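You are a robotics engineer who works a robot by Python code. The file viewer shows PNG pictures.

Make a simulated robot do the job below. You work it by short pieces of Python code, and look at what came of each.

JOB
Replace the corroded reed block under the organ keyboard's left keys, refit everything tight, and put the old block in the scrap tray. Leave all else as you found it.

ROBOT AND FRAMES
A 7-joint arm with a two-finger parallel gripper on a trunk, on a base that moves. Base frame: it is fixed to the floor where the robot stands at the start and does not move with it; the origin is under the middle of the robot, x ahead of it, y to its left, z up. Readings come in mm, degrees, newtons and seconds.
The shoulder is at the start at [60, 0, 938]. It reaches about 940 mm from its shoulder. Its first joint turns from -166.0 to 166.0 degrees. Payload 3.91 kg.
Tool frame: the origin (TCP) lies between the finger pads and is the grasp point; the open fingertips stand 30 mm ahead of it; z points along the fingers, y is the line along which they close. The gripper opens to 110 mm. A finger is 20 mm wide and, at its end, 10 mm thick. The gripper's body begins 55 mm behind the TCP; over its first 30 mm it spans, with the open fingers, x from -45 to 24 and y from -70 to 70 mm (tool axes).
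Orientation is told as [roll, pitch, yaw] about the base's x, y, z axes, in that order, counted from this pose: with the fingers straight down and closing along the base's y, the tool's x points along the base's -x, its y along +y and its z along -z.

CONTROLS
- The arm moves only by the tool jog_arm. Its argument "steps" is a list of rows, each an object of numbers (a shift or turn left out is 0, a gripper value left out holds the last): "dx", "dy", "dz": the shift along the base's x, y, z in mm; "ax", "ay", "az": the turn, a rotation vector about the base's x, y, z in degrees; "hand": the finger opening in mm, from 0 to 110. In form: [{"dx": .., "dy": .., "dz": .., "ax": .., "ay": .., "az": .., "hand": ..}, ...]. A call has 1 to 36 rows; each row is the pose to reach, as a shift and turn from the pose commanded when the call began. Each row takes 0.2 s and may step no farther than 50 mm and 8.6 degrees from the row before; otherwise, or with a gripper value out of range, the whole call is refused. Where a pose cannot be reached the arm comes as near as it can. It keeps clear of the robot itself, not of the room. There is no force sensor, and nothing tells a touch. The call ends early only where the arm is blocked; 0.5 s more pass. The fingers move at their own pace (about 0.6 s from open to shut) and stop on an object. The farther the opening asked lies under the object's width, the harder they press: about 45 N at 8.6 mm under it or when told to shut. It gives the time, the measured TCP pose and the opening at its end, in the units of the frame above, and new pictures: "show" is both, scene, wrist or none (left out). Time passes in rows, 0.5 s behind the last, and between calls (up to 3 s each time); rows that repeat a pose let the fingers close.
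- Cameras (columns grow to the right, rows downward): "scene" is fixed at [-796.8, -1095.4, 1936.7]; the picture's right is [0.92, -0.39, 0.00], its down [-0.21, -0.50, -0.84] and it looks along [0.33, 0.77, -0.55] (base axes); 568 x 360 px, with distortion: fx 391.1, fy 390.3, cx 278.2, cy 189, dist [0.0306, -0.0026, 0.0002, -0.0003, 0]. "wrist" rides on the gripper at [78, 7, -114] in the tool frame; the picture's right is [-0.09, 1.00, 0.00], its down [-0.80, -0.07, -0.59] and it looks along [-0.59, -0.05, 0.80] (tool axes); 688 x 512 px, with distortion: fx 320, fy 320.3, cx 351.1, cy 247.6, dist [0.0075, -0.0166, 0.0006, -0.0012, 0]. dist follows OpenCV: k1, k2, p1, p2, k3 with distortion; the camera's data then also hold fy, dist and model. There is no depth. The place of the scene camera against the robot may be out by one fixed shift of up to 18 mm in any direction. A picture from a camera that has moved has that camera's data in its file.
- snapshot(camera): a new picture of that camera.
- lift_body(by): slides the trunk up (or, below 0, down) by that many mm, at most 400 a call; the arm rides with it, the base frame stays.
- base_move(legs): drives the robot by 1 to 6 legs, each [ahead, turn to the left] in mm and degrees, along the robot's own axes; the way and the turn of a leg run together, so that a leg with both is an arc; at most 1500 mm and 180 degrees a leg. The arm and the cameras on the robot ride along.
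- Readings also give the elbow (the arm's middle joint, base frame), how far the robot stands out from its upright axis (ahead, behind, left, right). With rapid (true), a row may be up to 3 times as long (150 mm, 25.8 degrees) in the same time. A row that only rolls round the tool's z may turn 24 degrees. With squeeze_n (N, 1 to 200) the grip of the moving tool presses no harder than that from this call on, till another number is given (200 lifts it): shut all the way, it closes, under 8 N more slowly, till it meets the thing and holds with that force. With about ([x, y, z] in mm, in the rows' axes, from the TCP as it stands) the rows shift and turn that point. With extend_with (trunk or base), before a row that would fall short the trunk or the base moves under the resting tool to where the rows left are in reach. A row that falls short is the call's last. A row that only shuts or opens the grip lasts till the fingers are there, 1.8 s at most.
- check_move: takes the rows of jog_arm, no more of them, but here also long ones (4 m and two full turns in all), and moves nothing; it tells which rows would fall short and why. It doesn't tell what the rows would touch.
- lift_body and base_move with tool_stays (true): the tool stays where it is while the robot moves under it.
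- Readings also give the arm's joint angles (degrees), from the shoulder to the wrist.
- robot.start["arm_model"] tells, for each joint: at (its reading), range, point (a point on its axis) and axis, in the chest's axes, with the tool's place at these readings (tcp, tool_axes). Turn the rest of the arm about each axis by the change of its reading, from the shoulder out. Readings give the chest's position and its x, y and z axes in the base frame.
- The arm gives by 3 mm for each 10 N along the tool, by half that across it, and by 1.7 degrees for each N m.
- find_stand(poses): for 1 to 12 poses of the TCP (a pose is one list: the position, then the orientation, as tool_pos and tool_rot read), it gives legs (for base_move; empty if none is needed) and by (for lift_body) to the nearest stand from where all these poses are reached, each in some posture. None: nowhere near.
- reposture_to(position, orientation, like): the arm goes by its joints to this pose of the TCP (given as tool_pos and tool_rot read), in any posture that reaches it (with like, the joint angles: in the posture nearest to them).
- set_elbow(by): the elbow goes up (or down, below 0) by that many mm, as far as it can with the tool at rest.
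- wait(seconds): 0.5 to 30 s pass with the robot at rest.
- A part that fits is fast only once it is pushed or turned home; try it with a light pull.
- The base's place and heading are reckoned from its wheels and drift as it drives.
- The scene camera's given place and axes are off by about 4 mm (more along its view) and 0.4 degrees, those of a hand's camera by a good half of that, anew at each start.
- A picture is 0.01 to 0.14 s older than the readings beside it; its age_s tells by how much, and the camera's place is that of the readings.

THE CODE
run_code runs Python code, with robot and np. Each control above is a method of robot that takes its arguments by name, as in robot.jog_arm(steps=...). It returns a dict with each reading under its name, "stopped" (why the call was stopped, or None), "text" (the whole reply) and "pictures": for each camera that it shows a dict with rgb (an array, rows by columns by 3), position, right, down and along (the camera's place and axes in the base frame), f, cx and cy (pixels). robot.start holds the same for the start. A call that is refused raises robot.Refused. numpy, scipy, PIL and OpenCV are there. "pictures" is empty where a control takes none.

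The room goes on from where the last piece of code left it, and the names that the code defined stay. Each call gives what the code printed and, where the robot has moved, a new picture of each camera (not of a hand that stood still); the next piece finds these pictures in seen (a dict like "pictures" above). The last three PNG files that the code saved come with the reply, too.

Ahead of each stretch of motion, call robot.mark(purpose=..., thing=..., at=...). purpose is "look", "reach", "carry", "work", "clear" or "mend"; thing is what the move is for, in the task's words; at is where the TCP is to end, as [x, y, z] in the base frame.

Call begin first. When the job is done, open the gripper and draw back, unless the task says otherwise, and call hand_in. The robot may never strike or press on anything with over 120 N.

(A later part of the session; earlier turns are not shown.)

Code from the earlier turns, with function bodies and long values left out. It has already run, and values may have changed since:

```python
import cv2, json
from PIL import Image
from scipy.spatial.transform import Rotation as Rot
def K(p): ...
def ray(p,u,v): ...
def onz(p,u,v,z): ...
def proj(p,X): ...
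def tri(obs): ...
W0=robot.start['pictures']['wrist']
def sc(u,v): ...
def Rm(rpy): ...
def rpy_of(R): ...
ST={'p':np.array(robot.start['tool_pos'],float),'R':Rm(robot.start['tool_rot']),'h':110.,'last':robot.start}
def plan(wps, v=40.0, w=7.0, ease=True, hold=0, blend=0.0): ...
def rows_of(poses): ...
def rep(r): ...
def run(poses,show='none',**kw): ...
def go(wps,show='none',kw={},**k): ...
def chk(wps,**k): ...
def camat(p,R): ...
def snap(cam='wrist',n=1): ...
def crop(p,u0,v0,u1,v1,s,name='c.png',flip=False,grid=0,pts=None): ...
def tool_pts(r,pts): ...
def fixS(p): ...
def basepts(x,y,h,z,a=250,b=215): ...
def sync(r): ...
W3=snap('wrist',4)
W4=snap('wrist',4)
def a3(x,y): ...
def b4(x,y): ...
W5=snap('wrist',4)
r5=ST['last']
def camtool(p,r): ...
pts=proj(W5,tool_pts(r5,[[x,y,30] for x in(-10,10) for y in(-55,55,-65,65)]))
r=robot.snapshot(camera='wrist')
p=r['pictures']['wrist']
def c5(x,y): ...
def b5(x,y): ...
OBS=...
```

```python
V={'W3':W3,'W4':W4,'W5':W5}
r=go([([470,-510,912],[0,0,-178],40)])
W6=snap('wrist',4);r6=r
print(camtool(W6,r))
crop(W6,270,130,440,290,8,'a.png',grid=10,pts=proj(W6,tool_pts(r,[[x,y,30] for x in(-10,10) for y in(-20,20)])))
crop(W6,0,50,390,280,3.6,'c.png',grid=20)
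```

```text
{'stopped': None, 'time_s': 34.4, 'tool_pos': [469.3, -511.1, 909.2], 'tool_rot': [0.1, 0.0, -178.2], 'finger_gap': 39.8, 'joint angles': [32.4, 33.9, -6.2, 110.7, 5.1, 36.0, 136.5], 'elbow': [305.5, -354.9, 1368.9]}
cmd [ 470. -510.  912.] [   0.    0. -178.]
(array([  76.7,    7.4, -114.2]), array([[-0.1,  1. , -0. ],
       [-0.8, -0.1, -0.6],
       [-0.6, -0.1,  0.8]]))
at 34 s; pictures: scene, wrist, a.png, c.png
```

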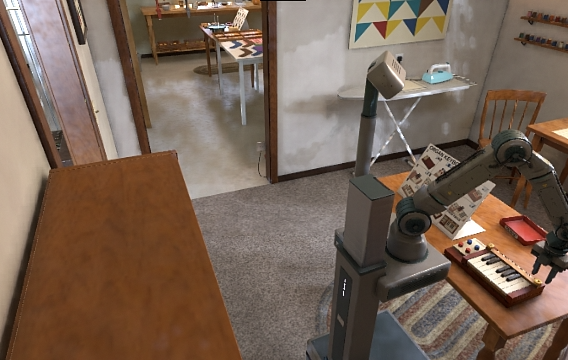

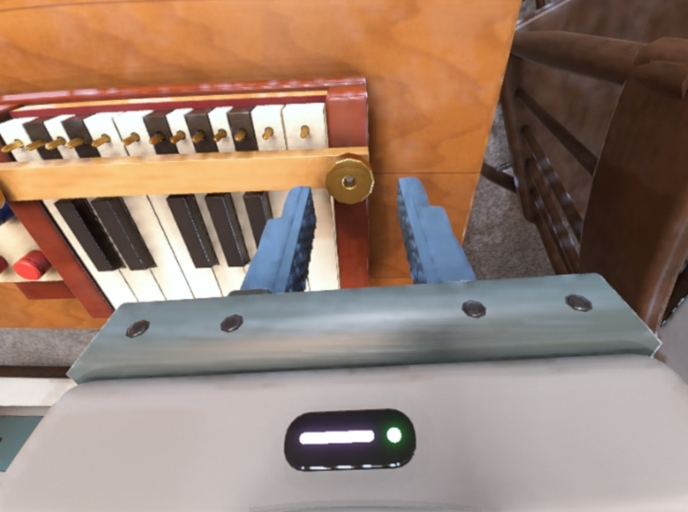

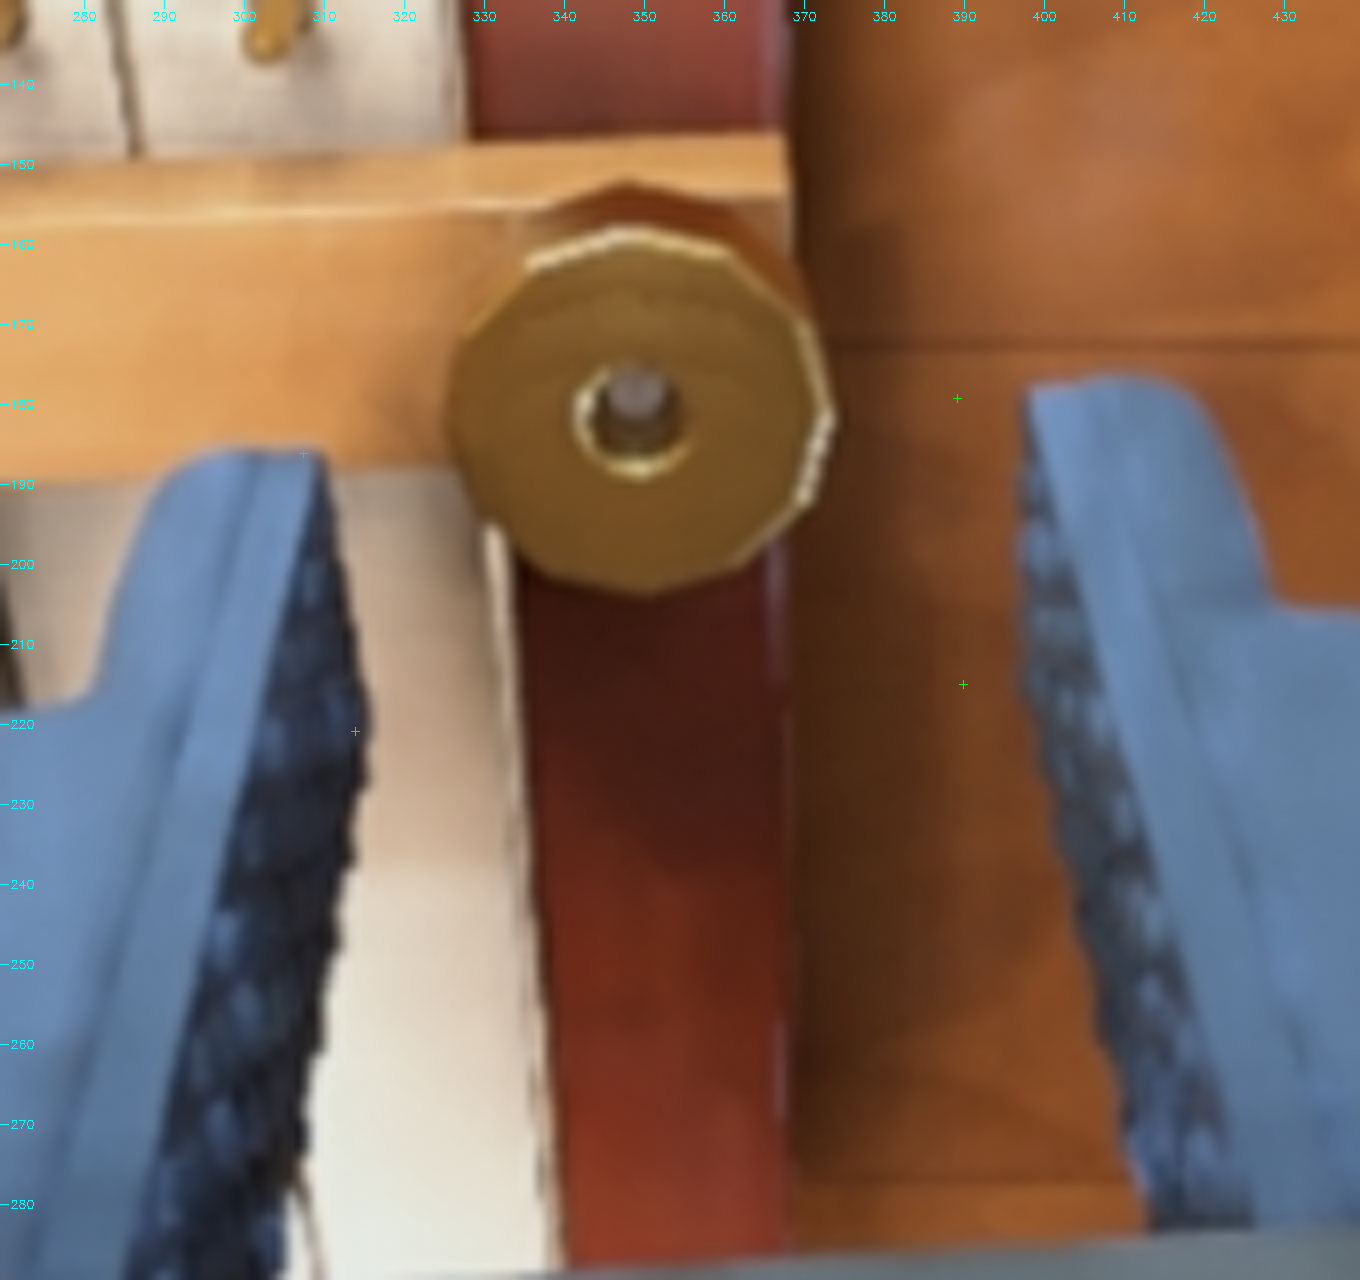

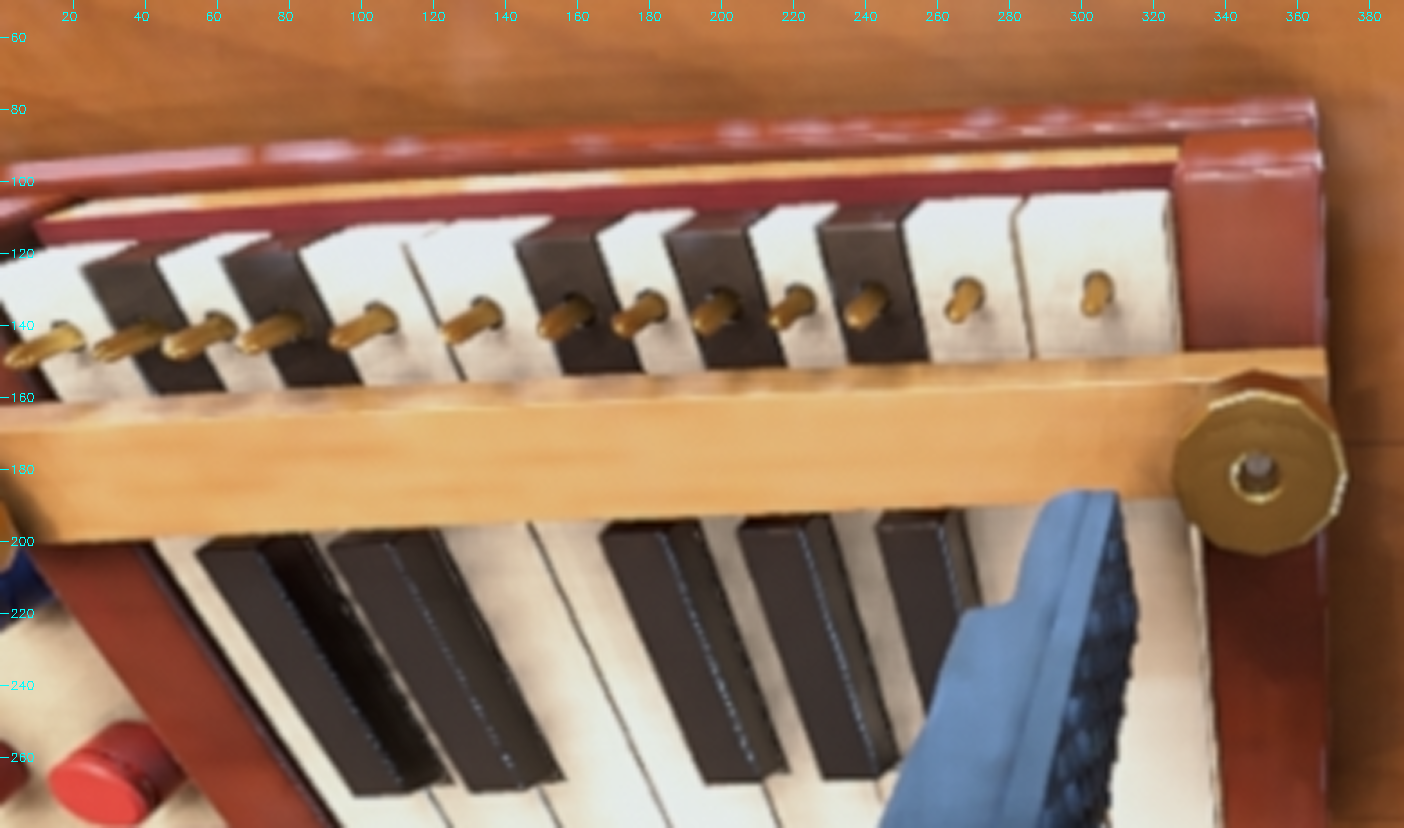

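```python
from scipy.optimize import least_squares
V['W6']=W6
def a6(x,y): return (270+(x+.5)/8-.5,130+(y+.5)/8-.5)
OBS['nutR'].append((W6,*a6(636,420)))
OBS['red1'].append((W6,*c5(97,784)))
OBS['cheekRrearR'].append((W6,*c5(1322,172)))
OBS['bkC#frontL'].append((W6,*c5(354,796)))
OBS['bkC#rearL'].append((W6,*c5(197,553)))
OBS['pinC2']=[(W5,*c5(1158,201)),(W6,*c5(1094,305))]
# nominal mount
CP=np.array([77.6,7.1,-113.6]);CR=np.array([[-0.088,0.996,0.0],[-0.802,-0.071,-0.5935],[-0.5905,-0.0525,0.805]])
u_,_,v_=np.linalg.svd(CR);CR=u_@v_
FT=[(110,(10,-1),(236.2,191.3)),(110,(-10,-1),(247.8,225.0)),(110,(10,1),(474.3,172.3)),(110,(-10,1),(469.3,208.5)),
    (39.8,(10,-1),(309.6,186.2)),(39.8,(-10,-1),(315.6,220.)),(39.8,(10,1),(397.8,178.0)),(39.8,(-10,1),(396.5,213.5))]
def adj(p,he,dv=np.zeros(6),fs=0.):
    q=dict(p);A=np.stack([p['right'],p['down'],p['along']]);u_,_,v_=np.linalg.svd(A);A=u_@v_
    q['position']=p['position']+A.T@he[:3]+dv[:3]
    A2=Rot.from_rotvec(np.radians(he[3:6])).as_matrix().T@A@Rot.from_rotvec(np.radians(dv[3:6])).as_matrix().T
    q['right'],q['down'],q['along']=A2;q['f']=p['f']*(1+fs);q['fy']=p['fy']*(1+fs);return q
TC=dict(W0);TC['position']=CP;TC['right'],TC['down'],TC['along']=CR
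def BA(OBS,V,usef=True,fsig=0.003,verbose=True):
    vn=list(V);idx={id(V[k]):i for i,k in enumerate(vn)};pn=list(OBS)
    x0=np.r_[np.zeros(8),np.zeros(6*len(vn)),np.concatenate([tri(OBS[k])[0] for k in pn])]
    def res(x):
        he=x[:6];fs=x[6];g0=x[7];dv=x[8:8+6*len(vn)].reshape(-1,6);P=x[8+6*len(vn):].reshape(-1,3)
        cams=[adj(V[k],he,dv[i],fs) for i,k in enumerate(vn)]
        out=[he/np.array([2.5,2.5,5,.3,.3,.3]),[fs/fsig,g0/1.5],(dv/np.array([.7,.7,.7,.12,.12,.12])).ravel()]
        for j,k in enumerate(pn):
            for p,u,v in OBS[k]: out.append((proj(cams[idx[id(p)]],P[j])[0]-[u,v])/0.5)
        if usef:
            c=adj(TC,he,fs=fs)
            for g,(xx,s),uv in FT: out.append((proj(c,[xx,s*(g+g0)/2,30])[0]-uv)/0.7)
        return np.concatenate(out)
    s=least_squares(res,x0,loss='soft_l1',f_scale=2);x=s.x
    if verbose:
        with np.printoptions(precision=2):
            print('cost',2*s.cost,'he',x[:6],'fs',round(x[6],4),'g0',x[7]);print(x[8:8+6*len(vn)].reshape(-1,6))
            if usef: print(s.fun[-2*len(FT):]*.7)
    return x[:6],x[6],{k:adj(V[k],x[:6],x[8+6*i:14+6*i],x[6]) for i,k in enumerate(vn)},dict(zip(pn,x[8+6*len(vn):].reshape(-1,3)))
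for uf,fsig in ((False,.003),(True,.003),(True,.03)):
    he,fs,C,P=BA(OBS,V,uf,fsig)
    print({k:P[k].round(1).tolist() for k in ('nutR','nutL','cheekRfrontR','cheekRrearR','cheekLrearL','keyGAfront')})
```

```text
cost 52.2697901857599 he [-2.14  1.66  5.04  0.31  0.02 -0.06] fs 0.0023 g0 1.6254567109499196e-14
[[ 0.26 -0.16  0.1  -0.05 -0.06  0.06]
 [-0.18  0.08 -0.05  0.03  0.09 -0.05]
 [-0.82 -0.2  -0.07 -0.03  0.03 -0.13]
 [ 0.72  0.28  0.02  0.01 -0.06  0.14]]
{'nutR': [470.4, -508.5, 861.3], 'nutL': [474.6, -294.8, 861.5], 'cheekRfrontR': [341.9, -517.0, 833.9], 'cheekRrearR': [506.6, -520.0, 834.6], 'cheekLrearL': [510.7, -284.7, 834.5], 'keyGAfront': [344.7, -422.7, 832.4]}
cost 71.9630956397103 he [-2.03  1.44  5.26  0.27 -0.   -0.04] fs 0.0025 g0 1.9601677581645063
[[ 0.19 -0.18  0.09 -0.05 -0.05  0.05]
 [-0.2   0.05 -0.01  0.03  0.09 -0.06]
 [-0.75 -0.17 -0.09 -0.03  0.02 -0.14]
 [ 0.77  0.31  0.01  0.01 -0.07  0.13]]
[ 0.32 -0.69  0.28  0.93 -0.27 -0.93 -0.77  0.83 -0.43 -1.46  0.03  0.84
 -0.1  -0.44  1.3   1.15]
{'nutR': [470.4, -508.5, 861.2], 'nutL': [474.7, -294.8, 861.4], 'cheekRfrontR': [342.0, -516.9, 833.7], 'cheekRrearR': [506.6, -519.9, 834.6], 'cheekLrearL': [510.8, -284.8, 834.4], 'keyGAfront': [344.8, -422.6, 832.3]}
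cost 68.11107886398126 he [-1.73  1.35  3.    0.22 -0.12 -0.03] fs 0.0152 g0 2.1029821848084347
[[-0.16 -0.24  0.14 -0.08  0.03  0.04]
 [-0.05 -0.06 -0.12  0.03  0.04 -0.05]
 [-0.47 -0.13  0.01 -0.03  0.03 -0.16]
 [ 0.73  0.45 -0.03  0.03 -0.06  0.12]]
[ 0.47 -0.55  0.36  0.94 -0.35 -0.91 -0.67  0.74 -0.49 -1.35 -0.02  0.83
 -0.06 -0.38  1.43  1.09]
{'nutR': [470.6, -508.3, 861.7], 'nutL': [475.1, -295.6, 862.2], 'cheekRfrontR': [342.6, -516.4, 834.5], 'cheekRrearR': [506.6, -519.7, 835.1], 'cheekLrearL': [511.1, -285.8, 835.3], 'keyGAfront': [345.4, -422.6, 832.8]}
at 34 s; pictures: none, as the robot has not moved
```

```python
HE,FS,C,P=BA(OBS,V,True,.003,verbose=False)
def W(n=4): return adj(snap('wrist',n),HE,fs=FS)
TCc=adj(TC,HE,fs=FS)
def zat(p,u,v,xy):
    d=ray(p,u,v);o=p['position'];t=((np.array(xy[:2])-o[:2])@d[:2])/(d[:2]@d[:2]);return o+t*d
c=C['W6']
vs=[(628,227),(730,253),(806,324),(836,415),(808,502),(735,568),(643,596),(545,578),(472,510),(445,428),(463,338),(528,262)]
Q=np.array([onz(c,*a6(*v),861.2) for v in vs]);ctr=Q.mean(0);print(ctr,np.linalg.norm(Q-ctr,axis=1),np.degrees(np.arctan2(*(Q-ctr)[:,1::-1].T))%30)
print('nut bottom',zat(c,*a6(628,180),Q[0]))
for z in (848,850,852):
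    a=onz(c,*a6(790,197),z);print(z,a,zat(c,*a6(785,131),a),onz(c,*a6(400,469),z))
print('rail bottom on cheek',onz(c,*a6(785,131),834.4))
print('rail top rear edge',tri([(C['W3'],*a3(500,363)),(c,*c5(870,388))]))
print('table',tri([(C['W3'],*a3(52,550)),(C['W5'],*b5(826,30))]))
```

```text
[ 470.5 -508.5  861.2] [13.3 13.  13.  13.3 13.1 12.9 13.1 13.4 13.  12.8 12.7 13. ] [28.9 29.3 28.3 28.6 29.7 28.5 28.5 28.2 27.  29.1 29.6 29.1]
nut bottom [ 483.7 -508.7  852.6]
848 [ 480.3 -519.6  848. ] [ 480.3 -519.8  834.6] [ 461.6 -490.6  848. ]
850 [ 481.  -519.5  850. ] [ 481.1 -519.8  836.7] [ 462.6 -490.9  850. ]
852 [ 481.8 -519.4  852. ] [ 481.8 -519.7  838.9] [ 463.5 -491.2  852. ]
rail bottom on cheek [ 480.3 -519.8  834.4]
rail top rear edge (array([ 479.6, -429.3,  812.8]), [array([-7.7, -7.4]), array([-15.3, -13.8])])
table (array([ 539.8, -609.3,  791. ]), [array([-1.5, -0.8]), array([-1.9, -2.4])])
at 34 s; pictures: none, as the robot has not moved
```

```python
def tcp_of(c):
    A=np.stack([c['right'],c['down'],c['along']]);B=np.stack([TCc['right'],TCc['down'],TCc['along']])
    M=A.T@B;return c['position']-M@TCc['position'],Rot.from_matrix(M)
for k in C: t,R=tcp_of(C[k]);print(k,t,rpy_of(R))
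t,R=tcp_of(C['W6'])
OFF=ST['p']-t;print('cmd-true',OFF)
ST['p']=t.copy()   # from here on my commanded pose is kept in true coordinates
NR=np.array([470.45,-508.5]);NL=np.array([474.7,-294.8])
robot.mark(purpose='reach',thing='right thumb nut of the key rail',at=[*NR,882.5])
ps=plan([([*NR,898],[0,0,-195.8],38),([*NR,882.5],[0,0,-195.8],36)],v=15)
r=run(ps+[(ps[-1][0],ps[-1][1],0.)],squeeze_n=45)
W7=W();print(tcp_of(W7)[0]);crop(W7,270,130,440,290,6,'a.png',grid=10)
```

```text
W3 [ 489.4 -307.1 1161.4] [ 0.1 -0.2  0.4]
W4 [ 426.8 -378.2  964.8] [ 0.1 -0.2 -0.1]
W5 [ 467.2 -505.9  965.8] [  -0.     0.  -177.9]
W6 [ 469.3 -511.2  909.7] [   0.1    0.  -178.2]
cmd-true [0.7 1.2 2.3]
{'stopped': None, 'time_s': 36.3, 'tool_pos': [470.2, -508.0, 883.2], 'tool_rot': [0.1, -0.3, 164.1], 'finger_gap': 23.9, 'joint angles': [28.6, 37.3, -10.6, 110.8, 10.9, 33.6, 149.7], 'elbow': [324.9, -350.9, 1356.6]}
cmd [ 470.4 -508.5  882.5] [  0.    0.  164.2]
[ 472.2 -508.3  884.5]
at 36 s; pictures: scene, wrist, a.png
```

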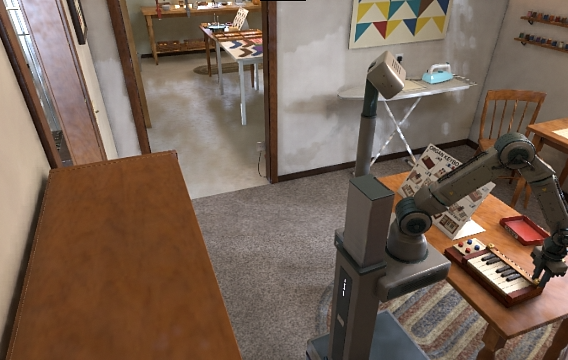

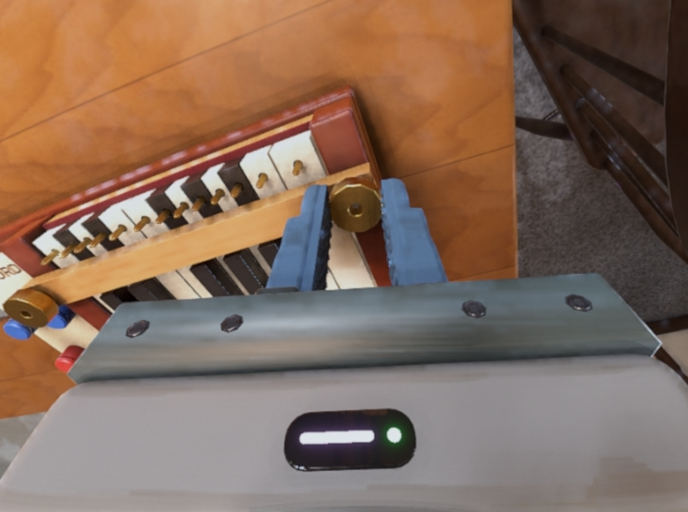

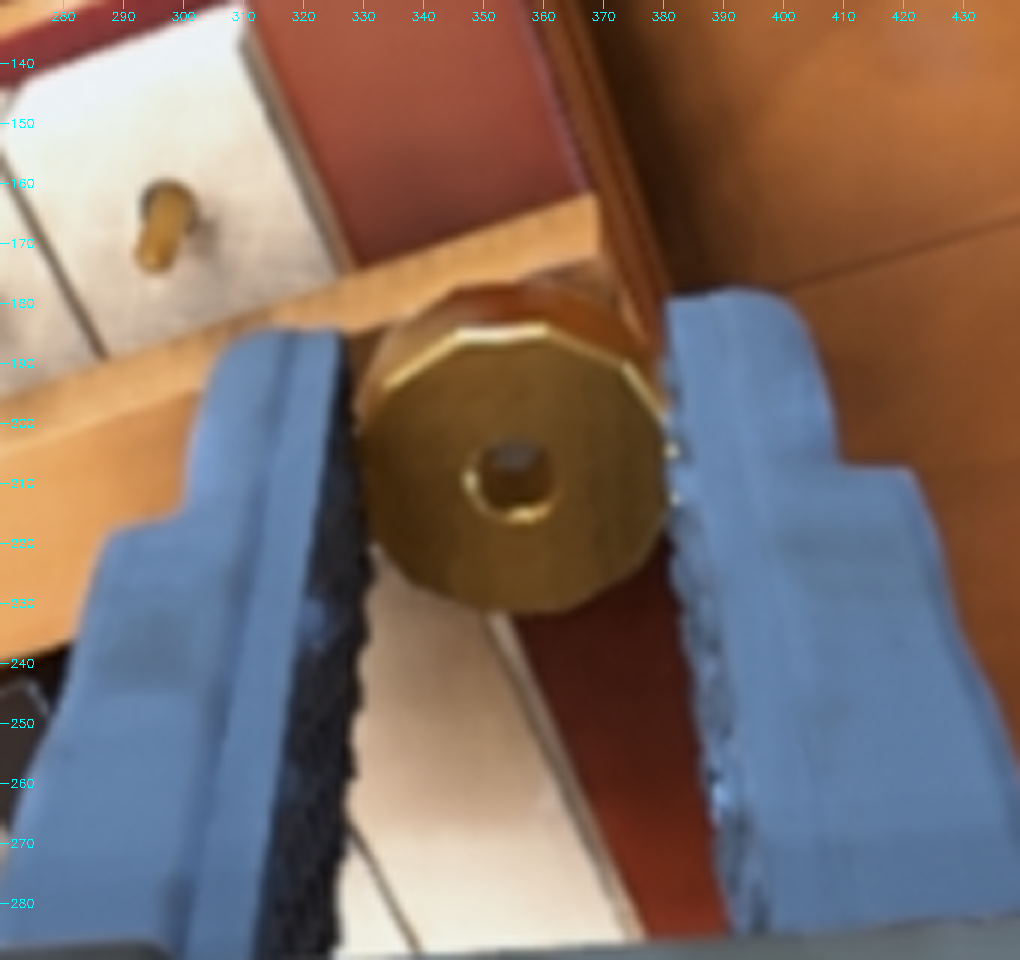

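```python
def intool(u,v,zt): return onz(TCc,u,v,zt)
print('nut in tool',intool(354.8,208.7,21.6))
def ortho(c,z,x0,x1,y0,y1,s=6,name=None,grid=10,pts=None):
    # top view: x up, y left
    xs=x1-(np.arange(int((x1-x0)*s))+.5)/s;ys=y1-(np.arange(int((y1-y0)*s))+.5)/s
    X,Y=np.meshgrid(xs,ys,indexing='ij');Pw=np.stack([X,Y,np.full_like(X,z)],-1).reshape(-1,3)-c['position']
    d=Pw@c['along'];a=(Pw@c['right'])/d;b=(Pw@c['down'])/d
    k1,k2,p1,p2,_=c['dist'];r2=a*a+b*b;m=1+k1*r2+k2*r2*r2
    u=(a*m+2*p1*a*b+p2*(r2+2*a*a))*c['f']+c['cx'];v=(b*m+p1*(r2+2*b*b)+2*p2*a*b)*c['fy']+c['cy']
    u[(d<=0)|(r2>3)]=-9
    im=cv2.remap(c['rgb'],u.reshape(X.shape).astype('f4'),v.reshape(X.shape).astype('f4'),cv2.INTER_CUBIC)
    if grid:
        im=im.copy()
        for x in range(int(np.ceil(x0/grid))*grid,int(x1),grid):
            j=int((x1-x)*s);cv2.line(im,(0,j),(10,j),(0,255,255),1);cv2.putText(im,str(x),(12,j+4),0,.4,(0,255,255),1)
            for y in range(int(np.ceil(y0/grid))*grid,int(y1),grid): cv2.circle(im,(int((y1-y)*s),j),1,(0,200,255),-1)
        for y in range(int(np.ceil(y0/grid))*grid,int(y1),grid):
            i=int((y1-y)*s);cv2.line(im,(i,0),(i,10),(0,255,255),1);cv2.putText(im,str(y),(i-16,22),0,.38,(0,255,255),1)
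    if pts is not None:
        for p in pts: cv2.drawMarker(im,(int((y1-p[1])*s),int((x1-p[0])*s)),(0,255,0),cv2.MARKER_CROSS,11,1)
    if name: Image.fromarray(im).save(name)
    return im
def twist(deg,dz=0.,step=8.4,h=None,ramp=True):
    n=int(np.ceil(abs(deg)/step))+(2 if ramp else 0)
    sp=np.minimum(np.minimum(np.arange(1,n+1),np.arange(n,0,-1))/2.,1) if ramp else np.ones(n)
    f=np.cumsum(sp)/sp.sum()
    return [(ST['p']+[0,0,dz*k],Rot.from_euler('z',deg*k,degrees=True)*ST['R'],ST['h'] if h is None else h) for k in f]
robot.mark(purpose='work',thing='right thumb nut of the key rail',at=[*NR,883])
r=run(twist(90,0.4))
W8=W();print(tcp_of(W8)[0]);crop(W8,270,130,440,290,6,'a.png',grid=10)
ortho(W8,832.5,330,530,-540,-270,4,'b.png',20);
```

```text
nut in tool [-0.  -0.1 21.6]
{'stopped': None, 'time_s': 39.2, 'tool_pos': [471.1, -506.9, 884.3], 'tool_rot': [0.0, -0.1, -105.9], 'finger_gap': 24.1, 'joint angles': [45.5, 37.2, 10.8, 111.1, -12.9, 33.3, 80.2], 'elbow': [288.4, -398.9, 1359.3]}
cmd [ 470.4 -508.5  882.9] [   0.     0.  -105.8]
[ 470.8 -508.   885.5]
at 39 s; pictures: scene, wrist, a.png, b.png
```

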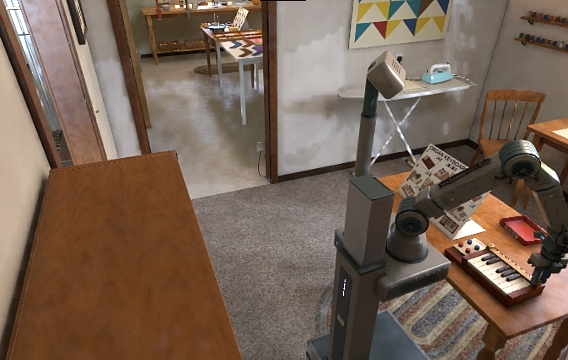

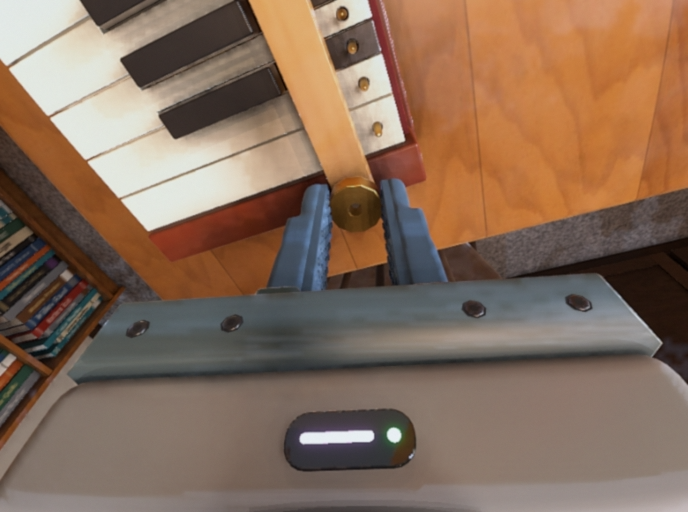

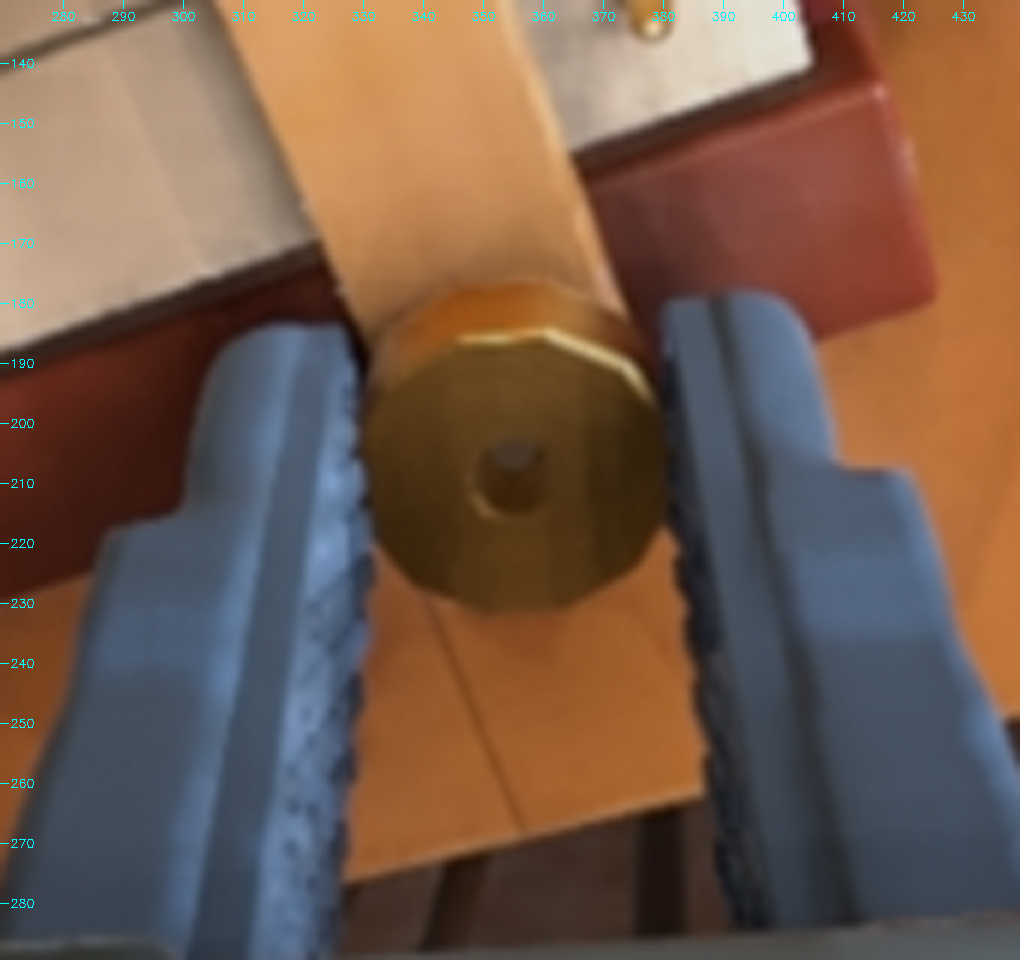

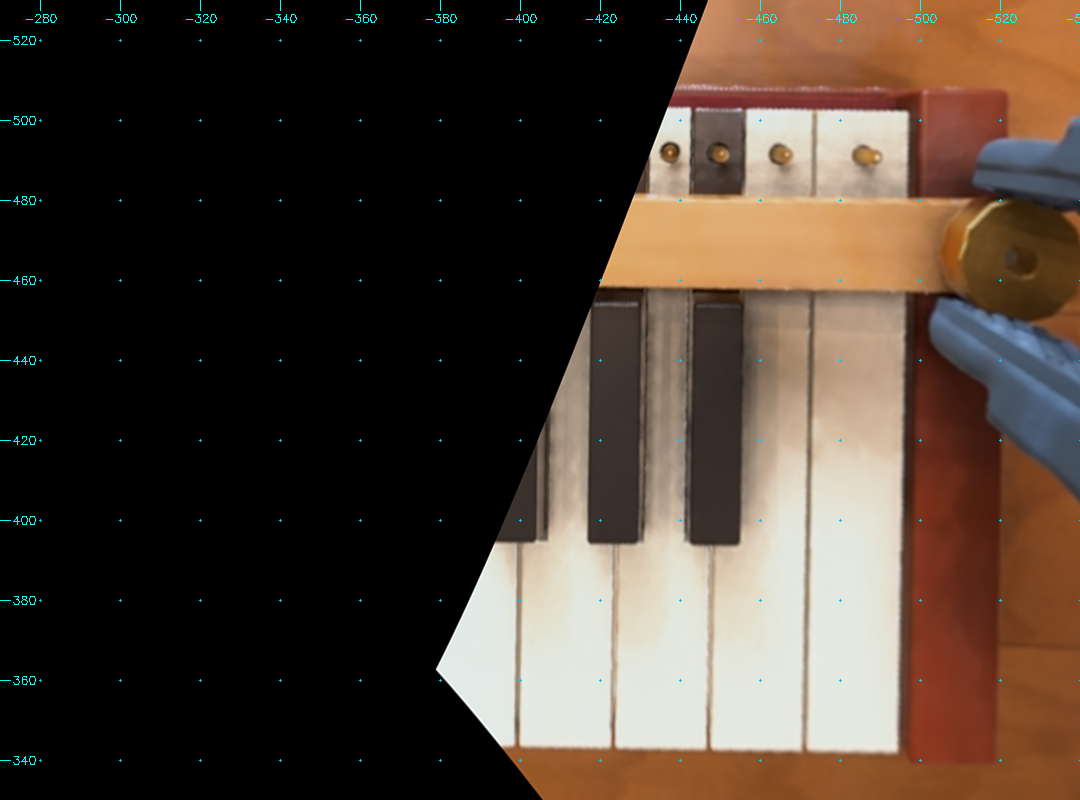

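```python
r=run(twist(225,1.6))
W9=W();print(tcp_of(W9)[0]);crop(W9,270,130,440,290,6,'a.png',grid=10)
ortho(W9,832.5,330,530,-540,-270,4,'b.png',20);
```

```text
{'stopped': None, 'time_s': 45.4, 'tool_pos': [469.5, -507.8, 885.2], 'tool_rot': [0.1, 0.1, 119.0], 'finger_gap': 23.2, 'joint angles': [80.5, 55.9, 60.2, 111.1, -62.3, 54.8, -106.9], 'elbow': [185.0, -536.8, 1275.2]}
cmd [ 470.4 -508.5  884.5] [  0.    0.  119.2]
[ 469.9 -508.1  885.8]
at 45 s; pictures: scene, wrist, a.png, b.png
```

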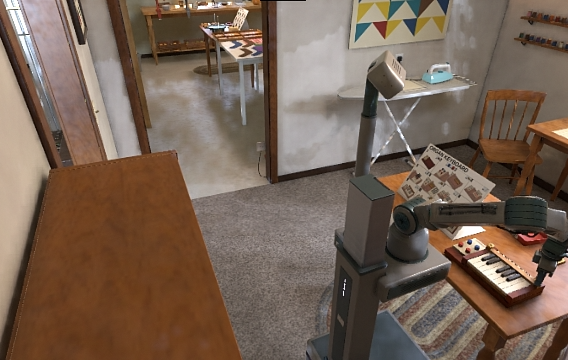

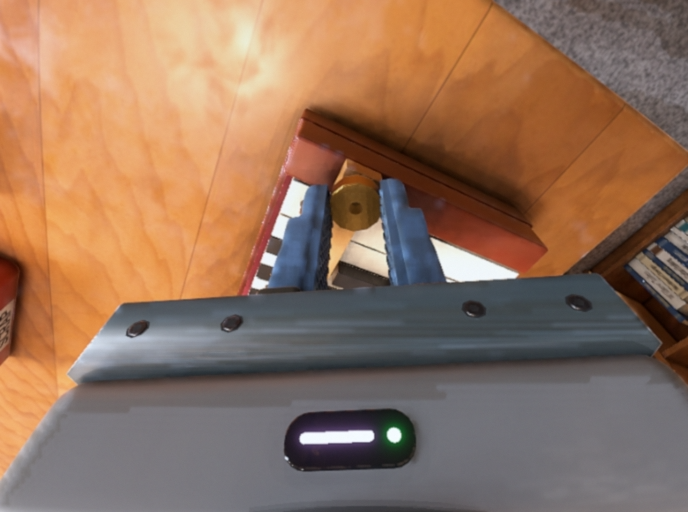

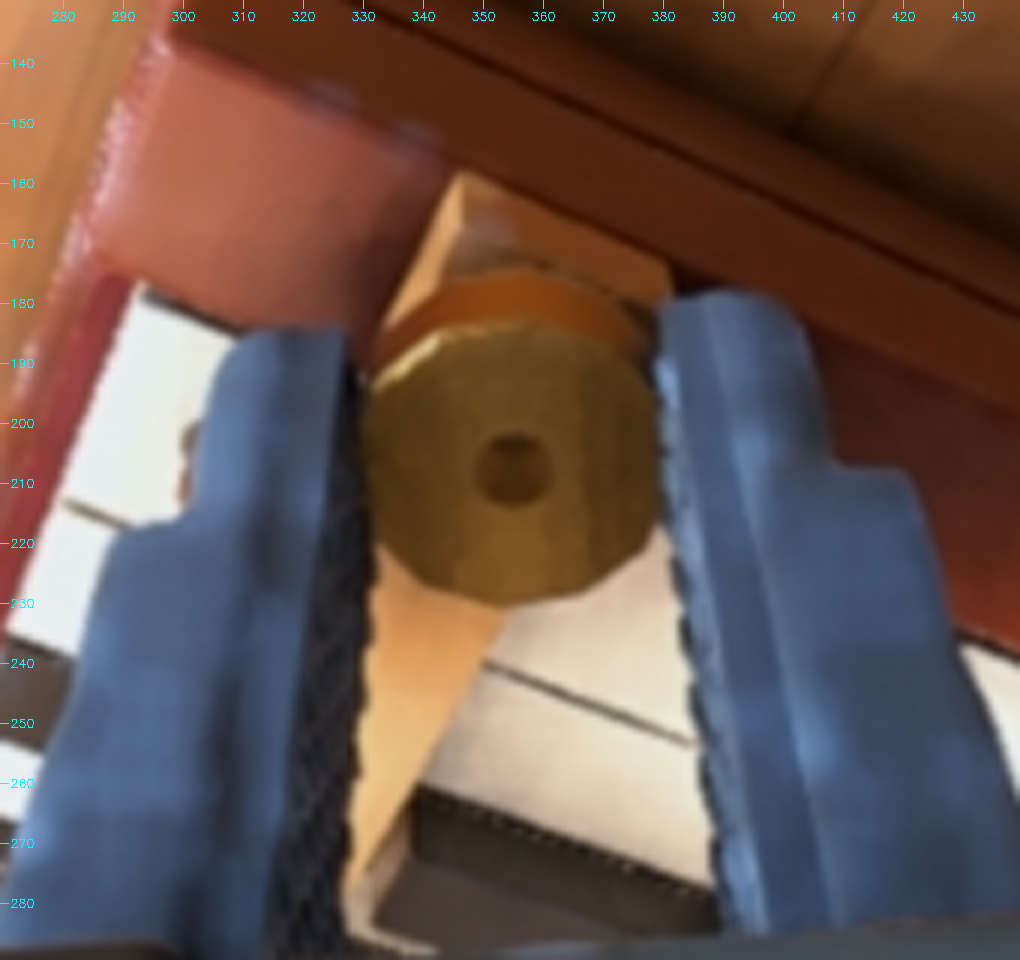

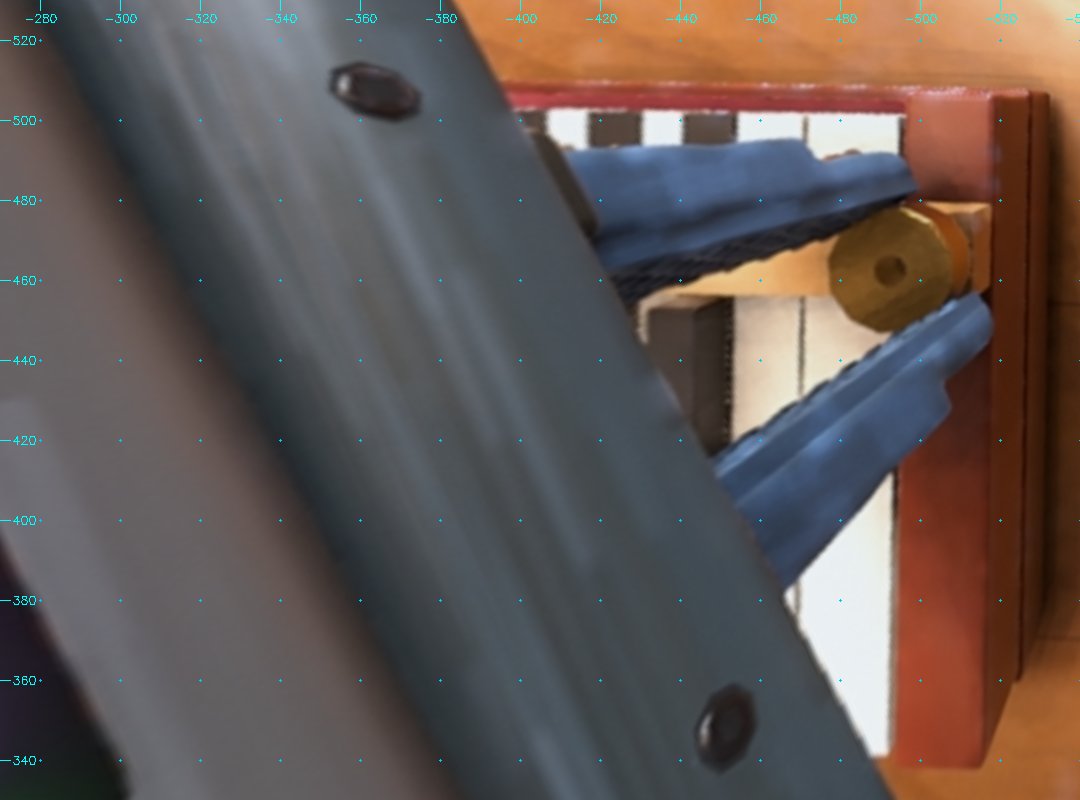

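```python
def flow(A,B,box):
    u0,v0,u1,v1=box
    a=cv2.cvtColor(A['rgb'],cv2.COLOR_RGB2GRAY).astype('f4');b=cv2.cvtColor(B['rgb'],cv2.COLOR_RGB2GRAY).astype('f4')
    m=np.zeros(a.shape,np.uint8);t=a[v0:v1,u0:u1]
    res=cv2.matchTemplate(b[max(v0-14,0):v1+14,max(u0-14,0):u1+14],t,cv2.TM_CCOEFF_NORMED);_,q,_,l=cv2.minMaxLoc(res)
    Wm=np.array([[1,0,max(u0-14,0)+l[0]],[0,1,max(v0-14,0)+l[1]]],'f4')
    try: q,Wm=cv2.findTransformECC(t,b,Wm,cv2.MOTION_TRANSLATION,(3,60,1e-5),None,3)
    except Exception as e: pass
    return np.round([Wm[0,2]-u0,Wm[1,2]-v0,q],2).tolist()
r=go([(ST['p']+[0,0,3],)],v=1.5,ease=False)
W10=W();print(tcp_of(W10)[0]);crop(W10,270,130,440,290,6,'a.png',grid=10)
for n,b,X in(('nut',(335,188,375,228),None),('kb rear corner',(290,100,330,135),[507,-520,810]),('kb front',(520,230,556,270),[342,-517,834]),('table',(470,0,510,25),[0,0,790])):
    print(n,flow(W9,W10,b))
    if X:
        X=onz(W9,(b[0]+b[2])/2,(b[1]+b[3])/2,X[2]);print('   expected for 3mm',proj(W9,X-[0,0,3])-proj(W9,X))
```

```text
{'stopped': None, 'time_s': 46.0, 'tool_pos': [469.9, -507.7, 885.2], 'tool_rot': [0.1, 0.0, 119.2], 'finger_gap': 23.2, 'joint angles': [80.5, 55.8, 60.3, 111.1, -62.2, 54.9, -107.1], 'elbow': [190.3, -534.0, 1274.3]}
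cmd [ 470.4 -508.5  887.5] [  0.    0.  119.2]
[ 471.5 -508.2  884.1]
nut [0.0, -0.05, 0.99]
kb rear corner [0.29, -0.35, 0.99]
   expected for 3mm [[ 0.5 -1.4]]
kb front [-0.43, -0.36, 0.99]
   expected for 3mm [[-2.2 -2.8]]
table [0.54, -0.17, 0.99]
   expected for 3mm [[-2.  0.]]
at 46 s; pictures: scene, wrist, a.png
```

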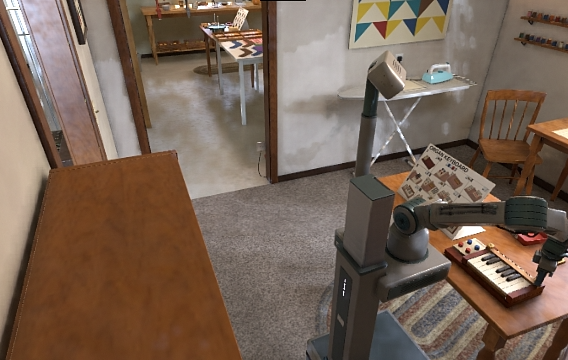

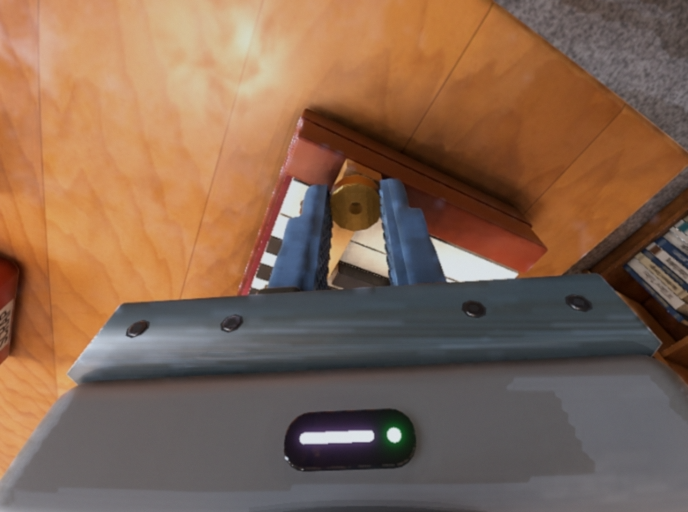

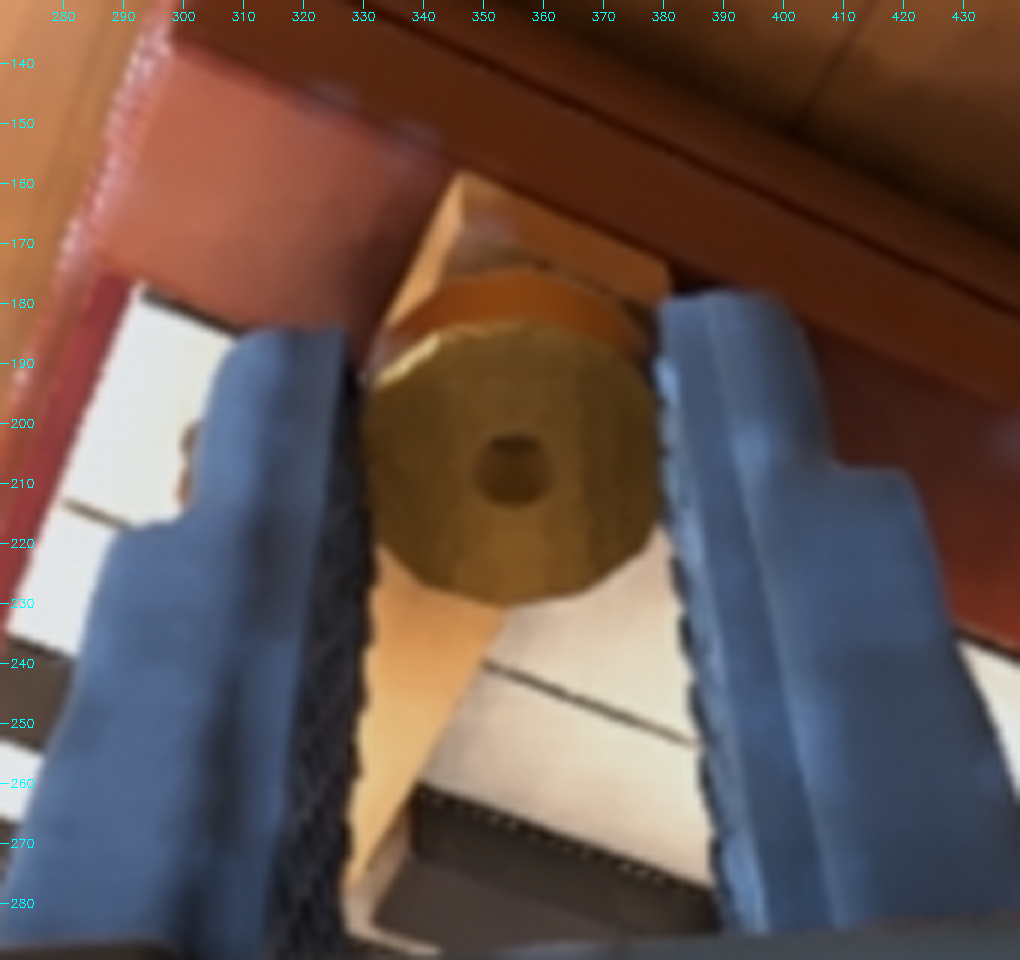

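```python
r=run(twist(45,-0.5))
W11=W();print(tcp_of(W11)[0]);crop(W11,270,130,440,290,6,'a.png',grid=10)
```

```text
{'stopped': None, 'time_s': 47.9, 'tool_pos': [473.2, -508.1, 884.2], 'tool_rot': [0.1, -0.1, 164.0], 'finger_gap': 23.2, 'joint angles': [83.5, 61.2, 66.4, 111.0, -68.0, 60.7, -148.5], 'elbow': [172.4, -557.0, 1250.3]}
cmd [ 470.4 -508.5  887. ] [  0.    0.  164.2]
[ 472.  -508.3  885.6]
at 48 s; pictures: scene, wrist, a.png
```

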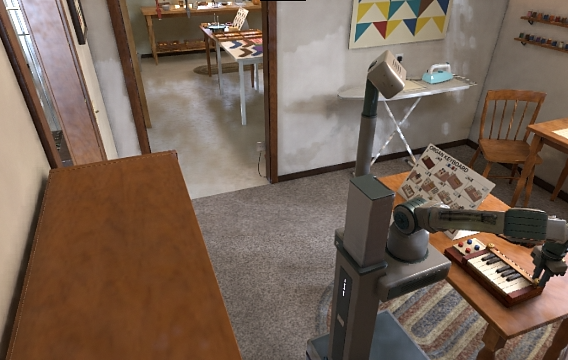

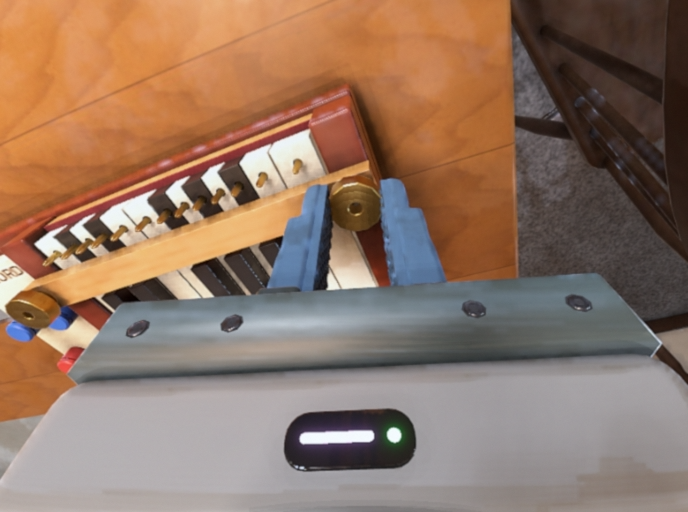

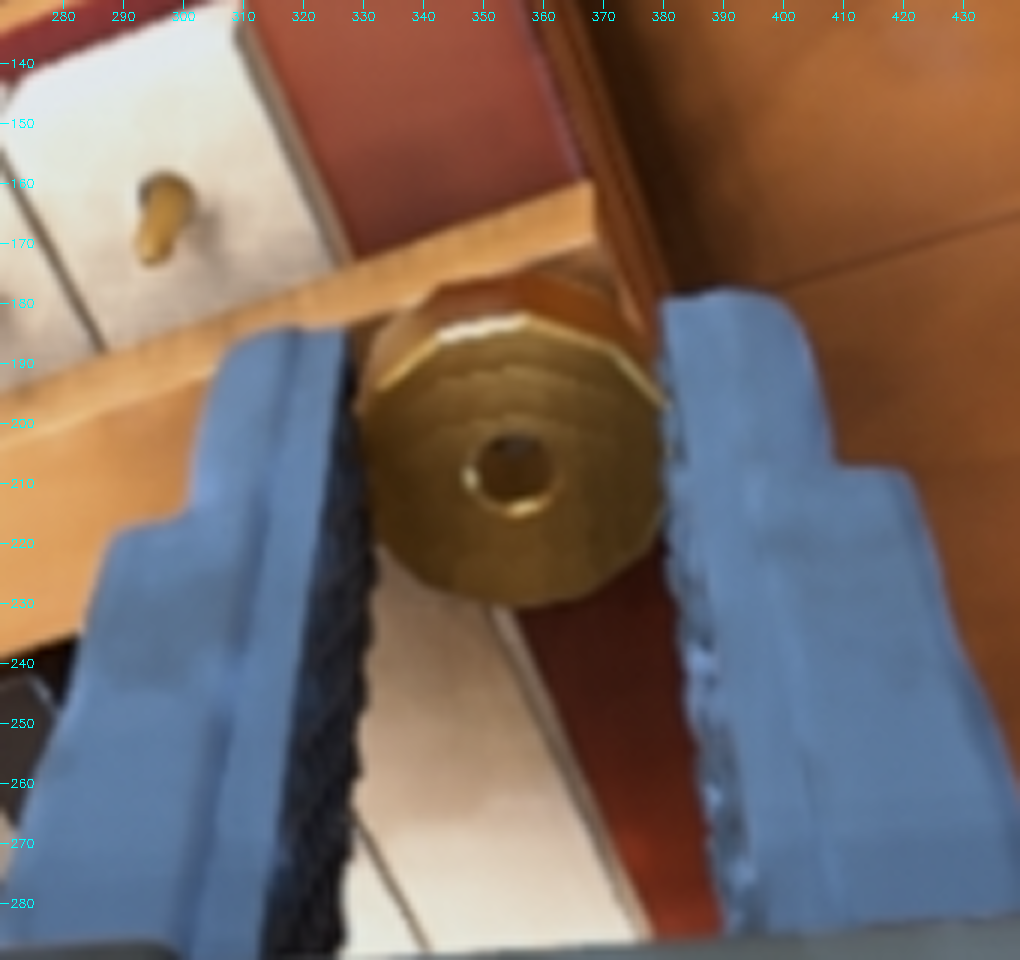

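```python
def relpose(A,B,pts,hs=11,rot=True):
    X=[];uv=[]
    for u,v,z in pts:
        f=flow(A,B,(u-hs,v-hs,u+hs,v+hs))
        if f[2]>0.85: X.append(onz(A,u,v,z));uv.append([u+f[0],v+f[1]])
    X=np.array(X);uv=np.array(uv);t0,_=tcp_of(A)
    def cam(x):
        q=dict(A);R=Rot.from_rotvec(np.radians(x[3:6])).as_matrix()
        q['position']=t0+x[:3]+R@(A['position']-t0)
        for k in('right','down','along'): q[k]=R@A[k]
        return q
    s=least_squares(lambda x:np.r_[(proj(cam(x),X)-uv).ravel()/.25,x[3:]/(.3 if rot else .001)],np.zeros(6),loss='soft_l1')
    with np.printoptions(precision=2): print('n',len(X),'dTCP',s.x[:3],'drot',s.x[3:],'rms',np.sqrt(np.mean(s.fun[:-3]**2))*.25)
    return cam(s.x)
pts=[(297,165,836),(262,180,836),(312,135,833),(348,92,815),(365,165,835),(235,190,836),(198,200,836),(160,215,836),(120,232,836),(30,312,861),(195,268,842),(232,255,842),(517,150,790),(517,255,790),(75,352,828)]
relpose(W7,W11,pts);print(flow(W7,W11,(335,188,375,228)))
```

```text
n 15 dTCP [-0.66  0.12  1.13] drot [-0.2  -0.33 -0.41] rms 0.4216648463723969
[-0.31, -1.09, 0.93]
at 48 s; pictures: none, as the robot has not moved
```

```python
def hold(h,n=1,dz=0.): return [(ST['p']+[0,0,dz],ST['R'],float(h))]*n
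def quiet(poses,**kw):
    import io,contextlib
    with contextlib.redirect_stdout(io.StringIO()) as f: r=run(poses,**kw)
    if r['stopped']: print(f.getvalue());raise RuntimeError('stopped')
    return r
def rewind(deg,z,h=36):
    p=ST['p'].copy();p[2]=z
    ps=[(p,ST['R'],ST['h']),(p,ST['R'],float(h))]
    n=int(np.ceil(abs(deg)/23.))+1;sp=np.ones(n);sp[0]=sp[-1]=.5;f=np.cumsum(sp)/sp.sum()
    ps+=[(p,Rot.from_euler('z',deg*k,degrees=True)*ST['R'],float(h)) for k in f]
    ps+=[(p,ps[-1][1],float(h)),(p,ps[-1][1],0.)]
    return quiet(ps)
r=rewind(-360,883.2);rep(r)
W12=W()
r=run(twist(360,2.6))
W13=W();relpose(W12,W13,pts);print(flow(W12,W13,(335,188,375,228)))
crop(W12,320,170,390,240,10,'a.png',grid=10);crop(W13,320,170,390,240,10,'b.png',grid=10)
```

```text
{'stopped': None, 'time_s': 52.8, 'tool_pos': [472.9, -508.1, 883.7], 'tool_rot': [0.1, -0.2, 163.8], 'finger_gap': 23.1, 'joint angles': [28.4, 37.2, -10.8, 110.9, 11.1, 33.4, 149.9], 'elbow': [325.3, -351.0, 1357.6]}
{'stopped': None, 'time_s': 62.5, 'tool_pos': [471.7, -507.6, 885.9], 'tool_rot': [0.1, -0.1, 164.3], 'finger_gap': 23.1, 'joint angles': [83.5, 60.9, 66.3, 110.9, -67.6, 60.7, -149.1], 'elbow': [174.9, -554.4, 1246.4]}
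cmd [ 470.4 -508.5  885.8] [  0.    0.  164.2]
n 14 dTCP [-0.21 -0.01  1.14] drot [-0.08 -0.18  0.49] rms 0.3164338160614554
[-0.0, -0.0, 0.99]
at 62 s; pictures: scene, wrist, a.png, b.png
```

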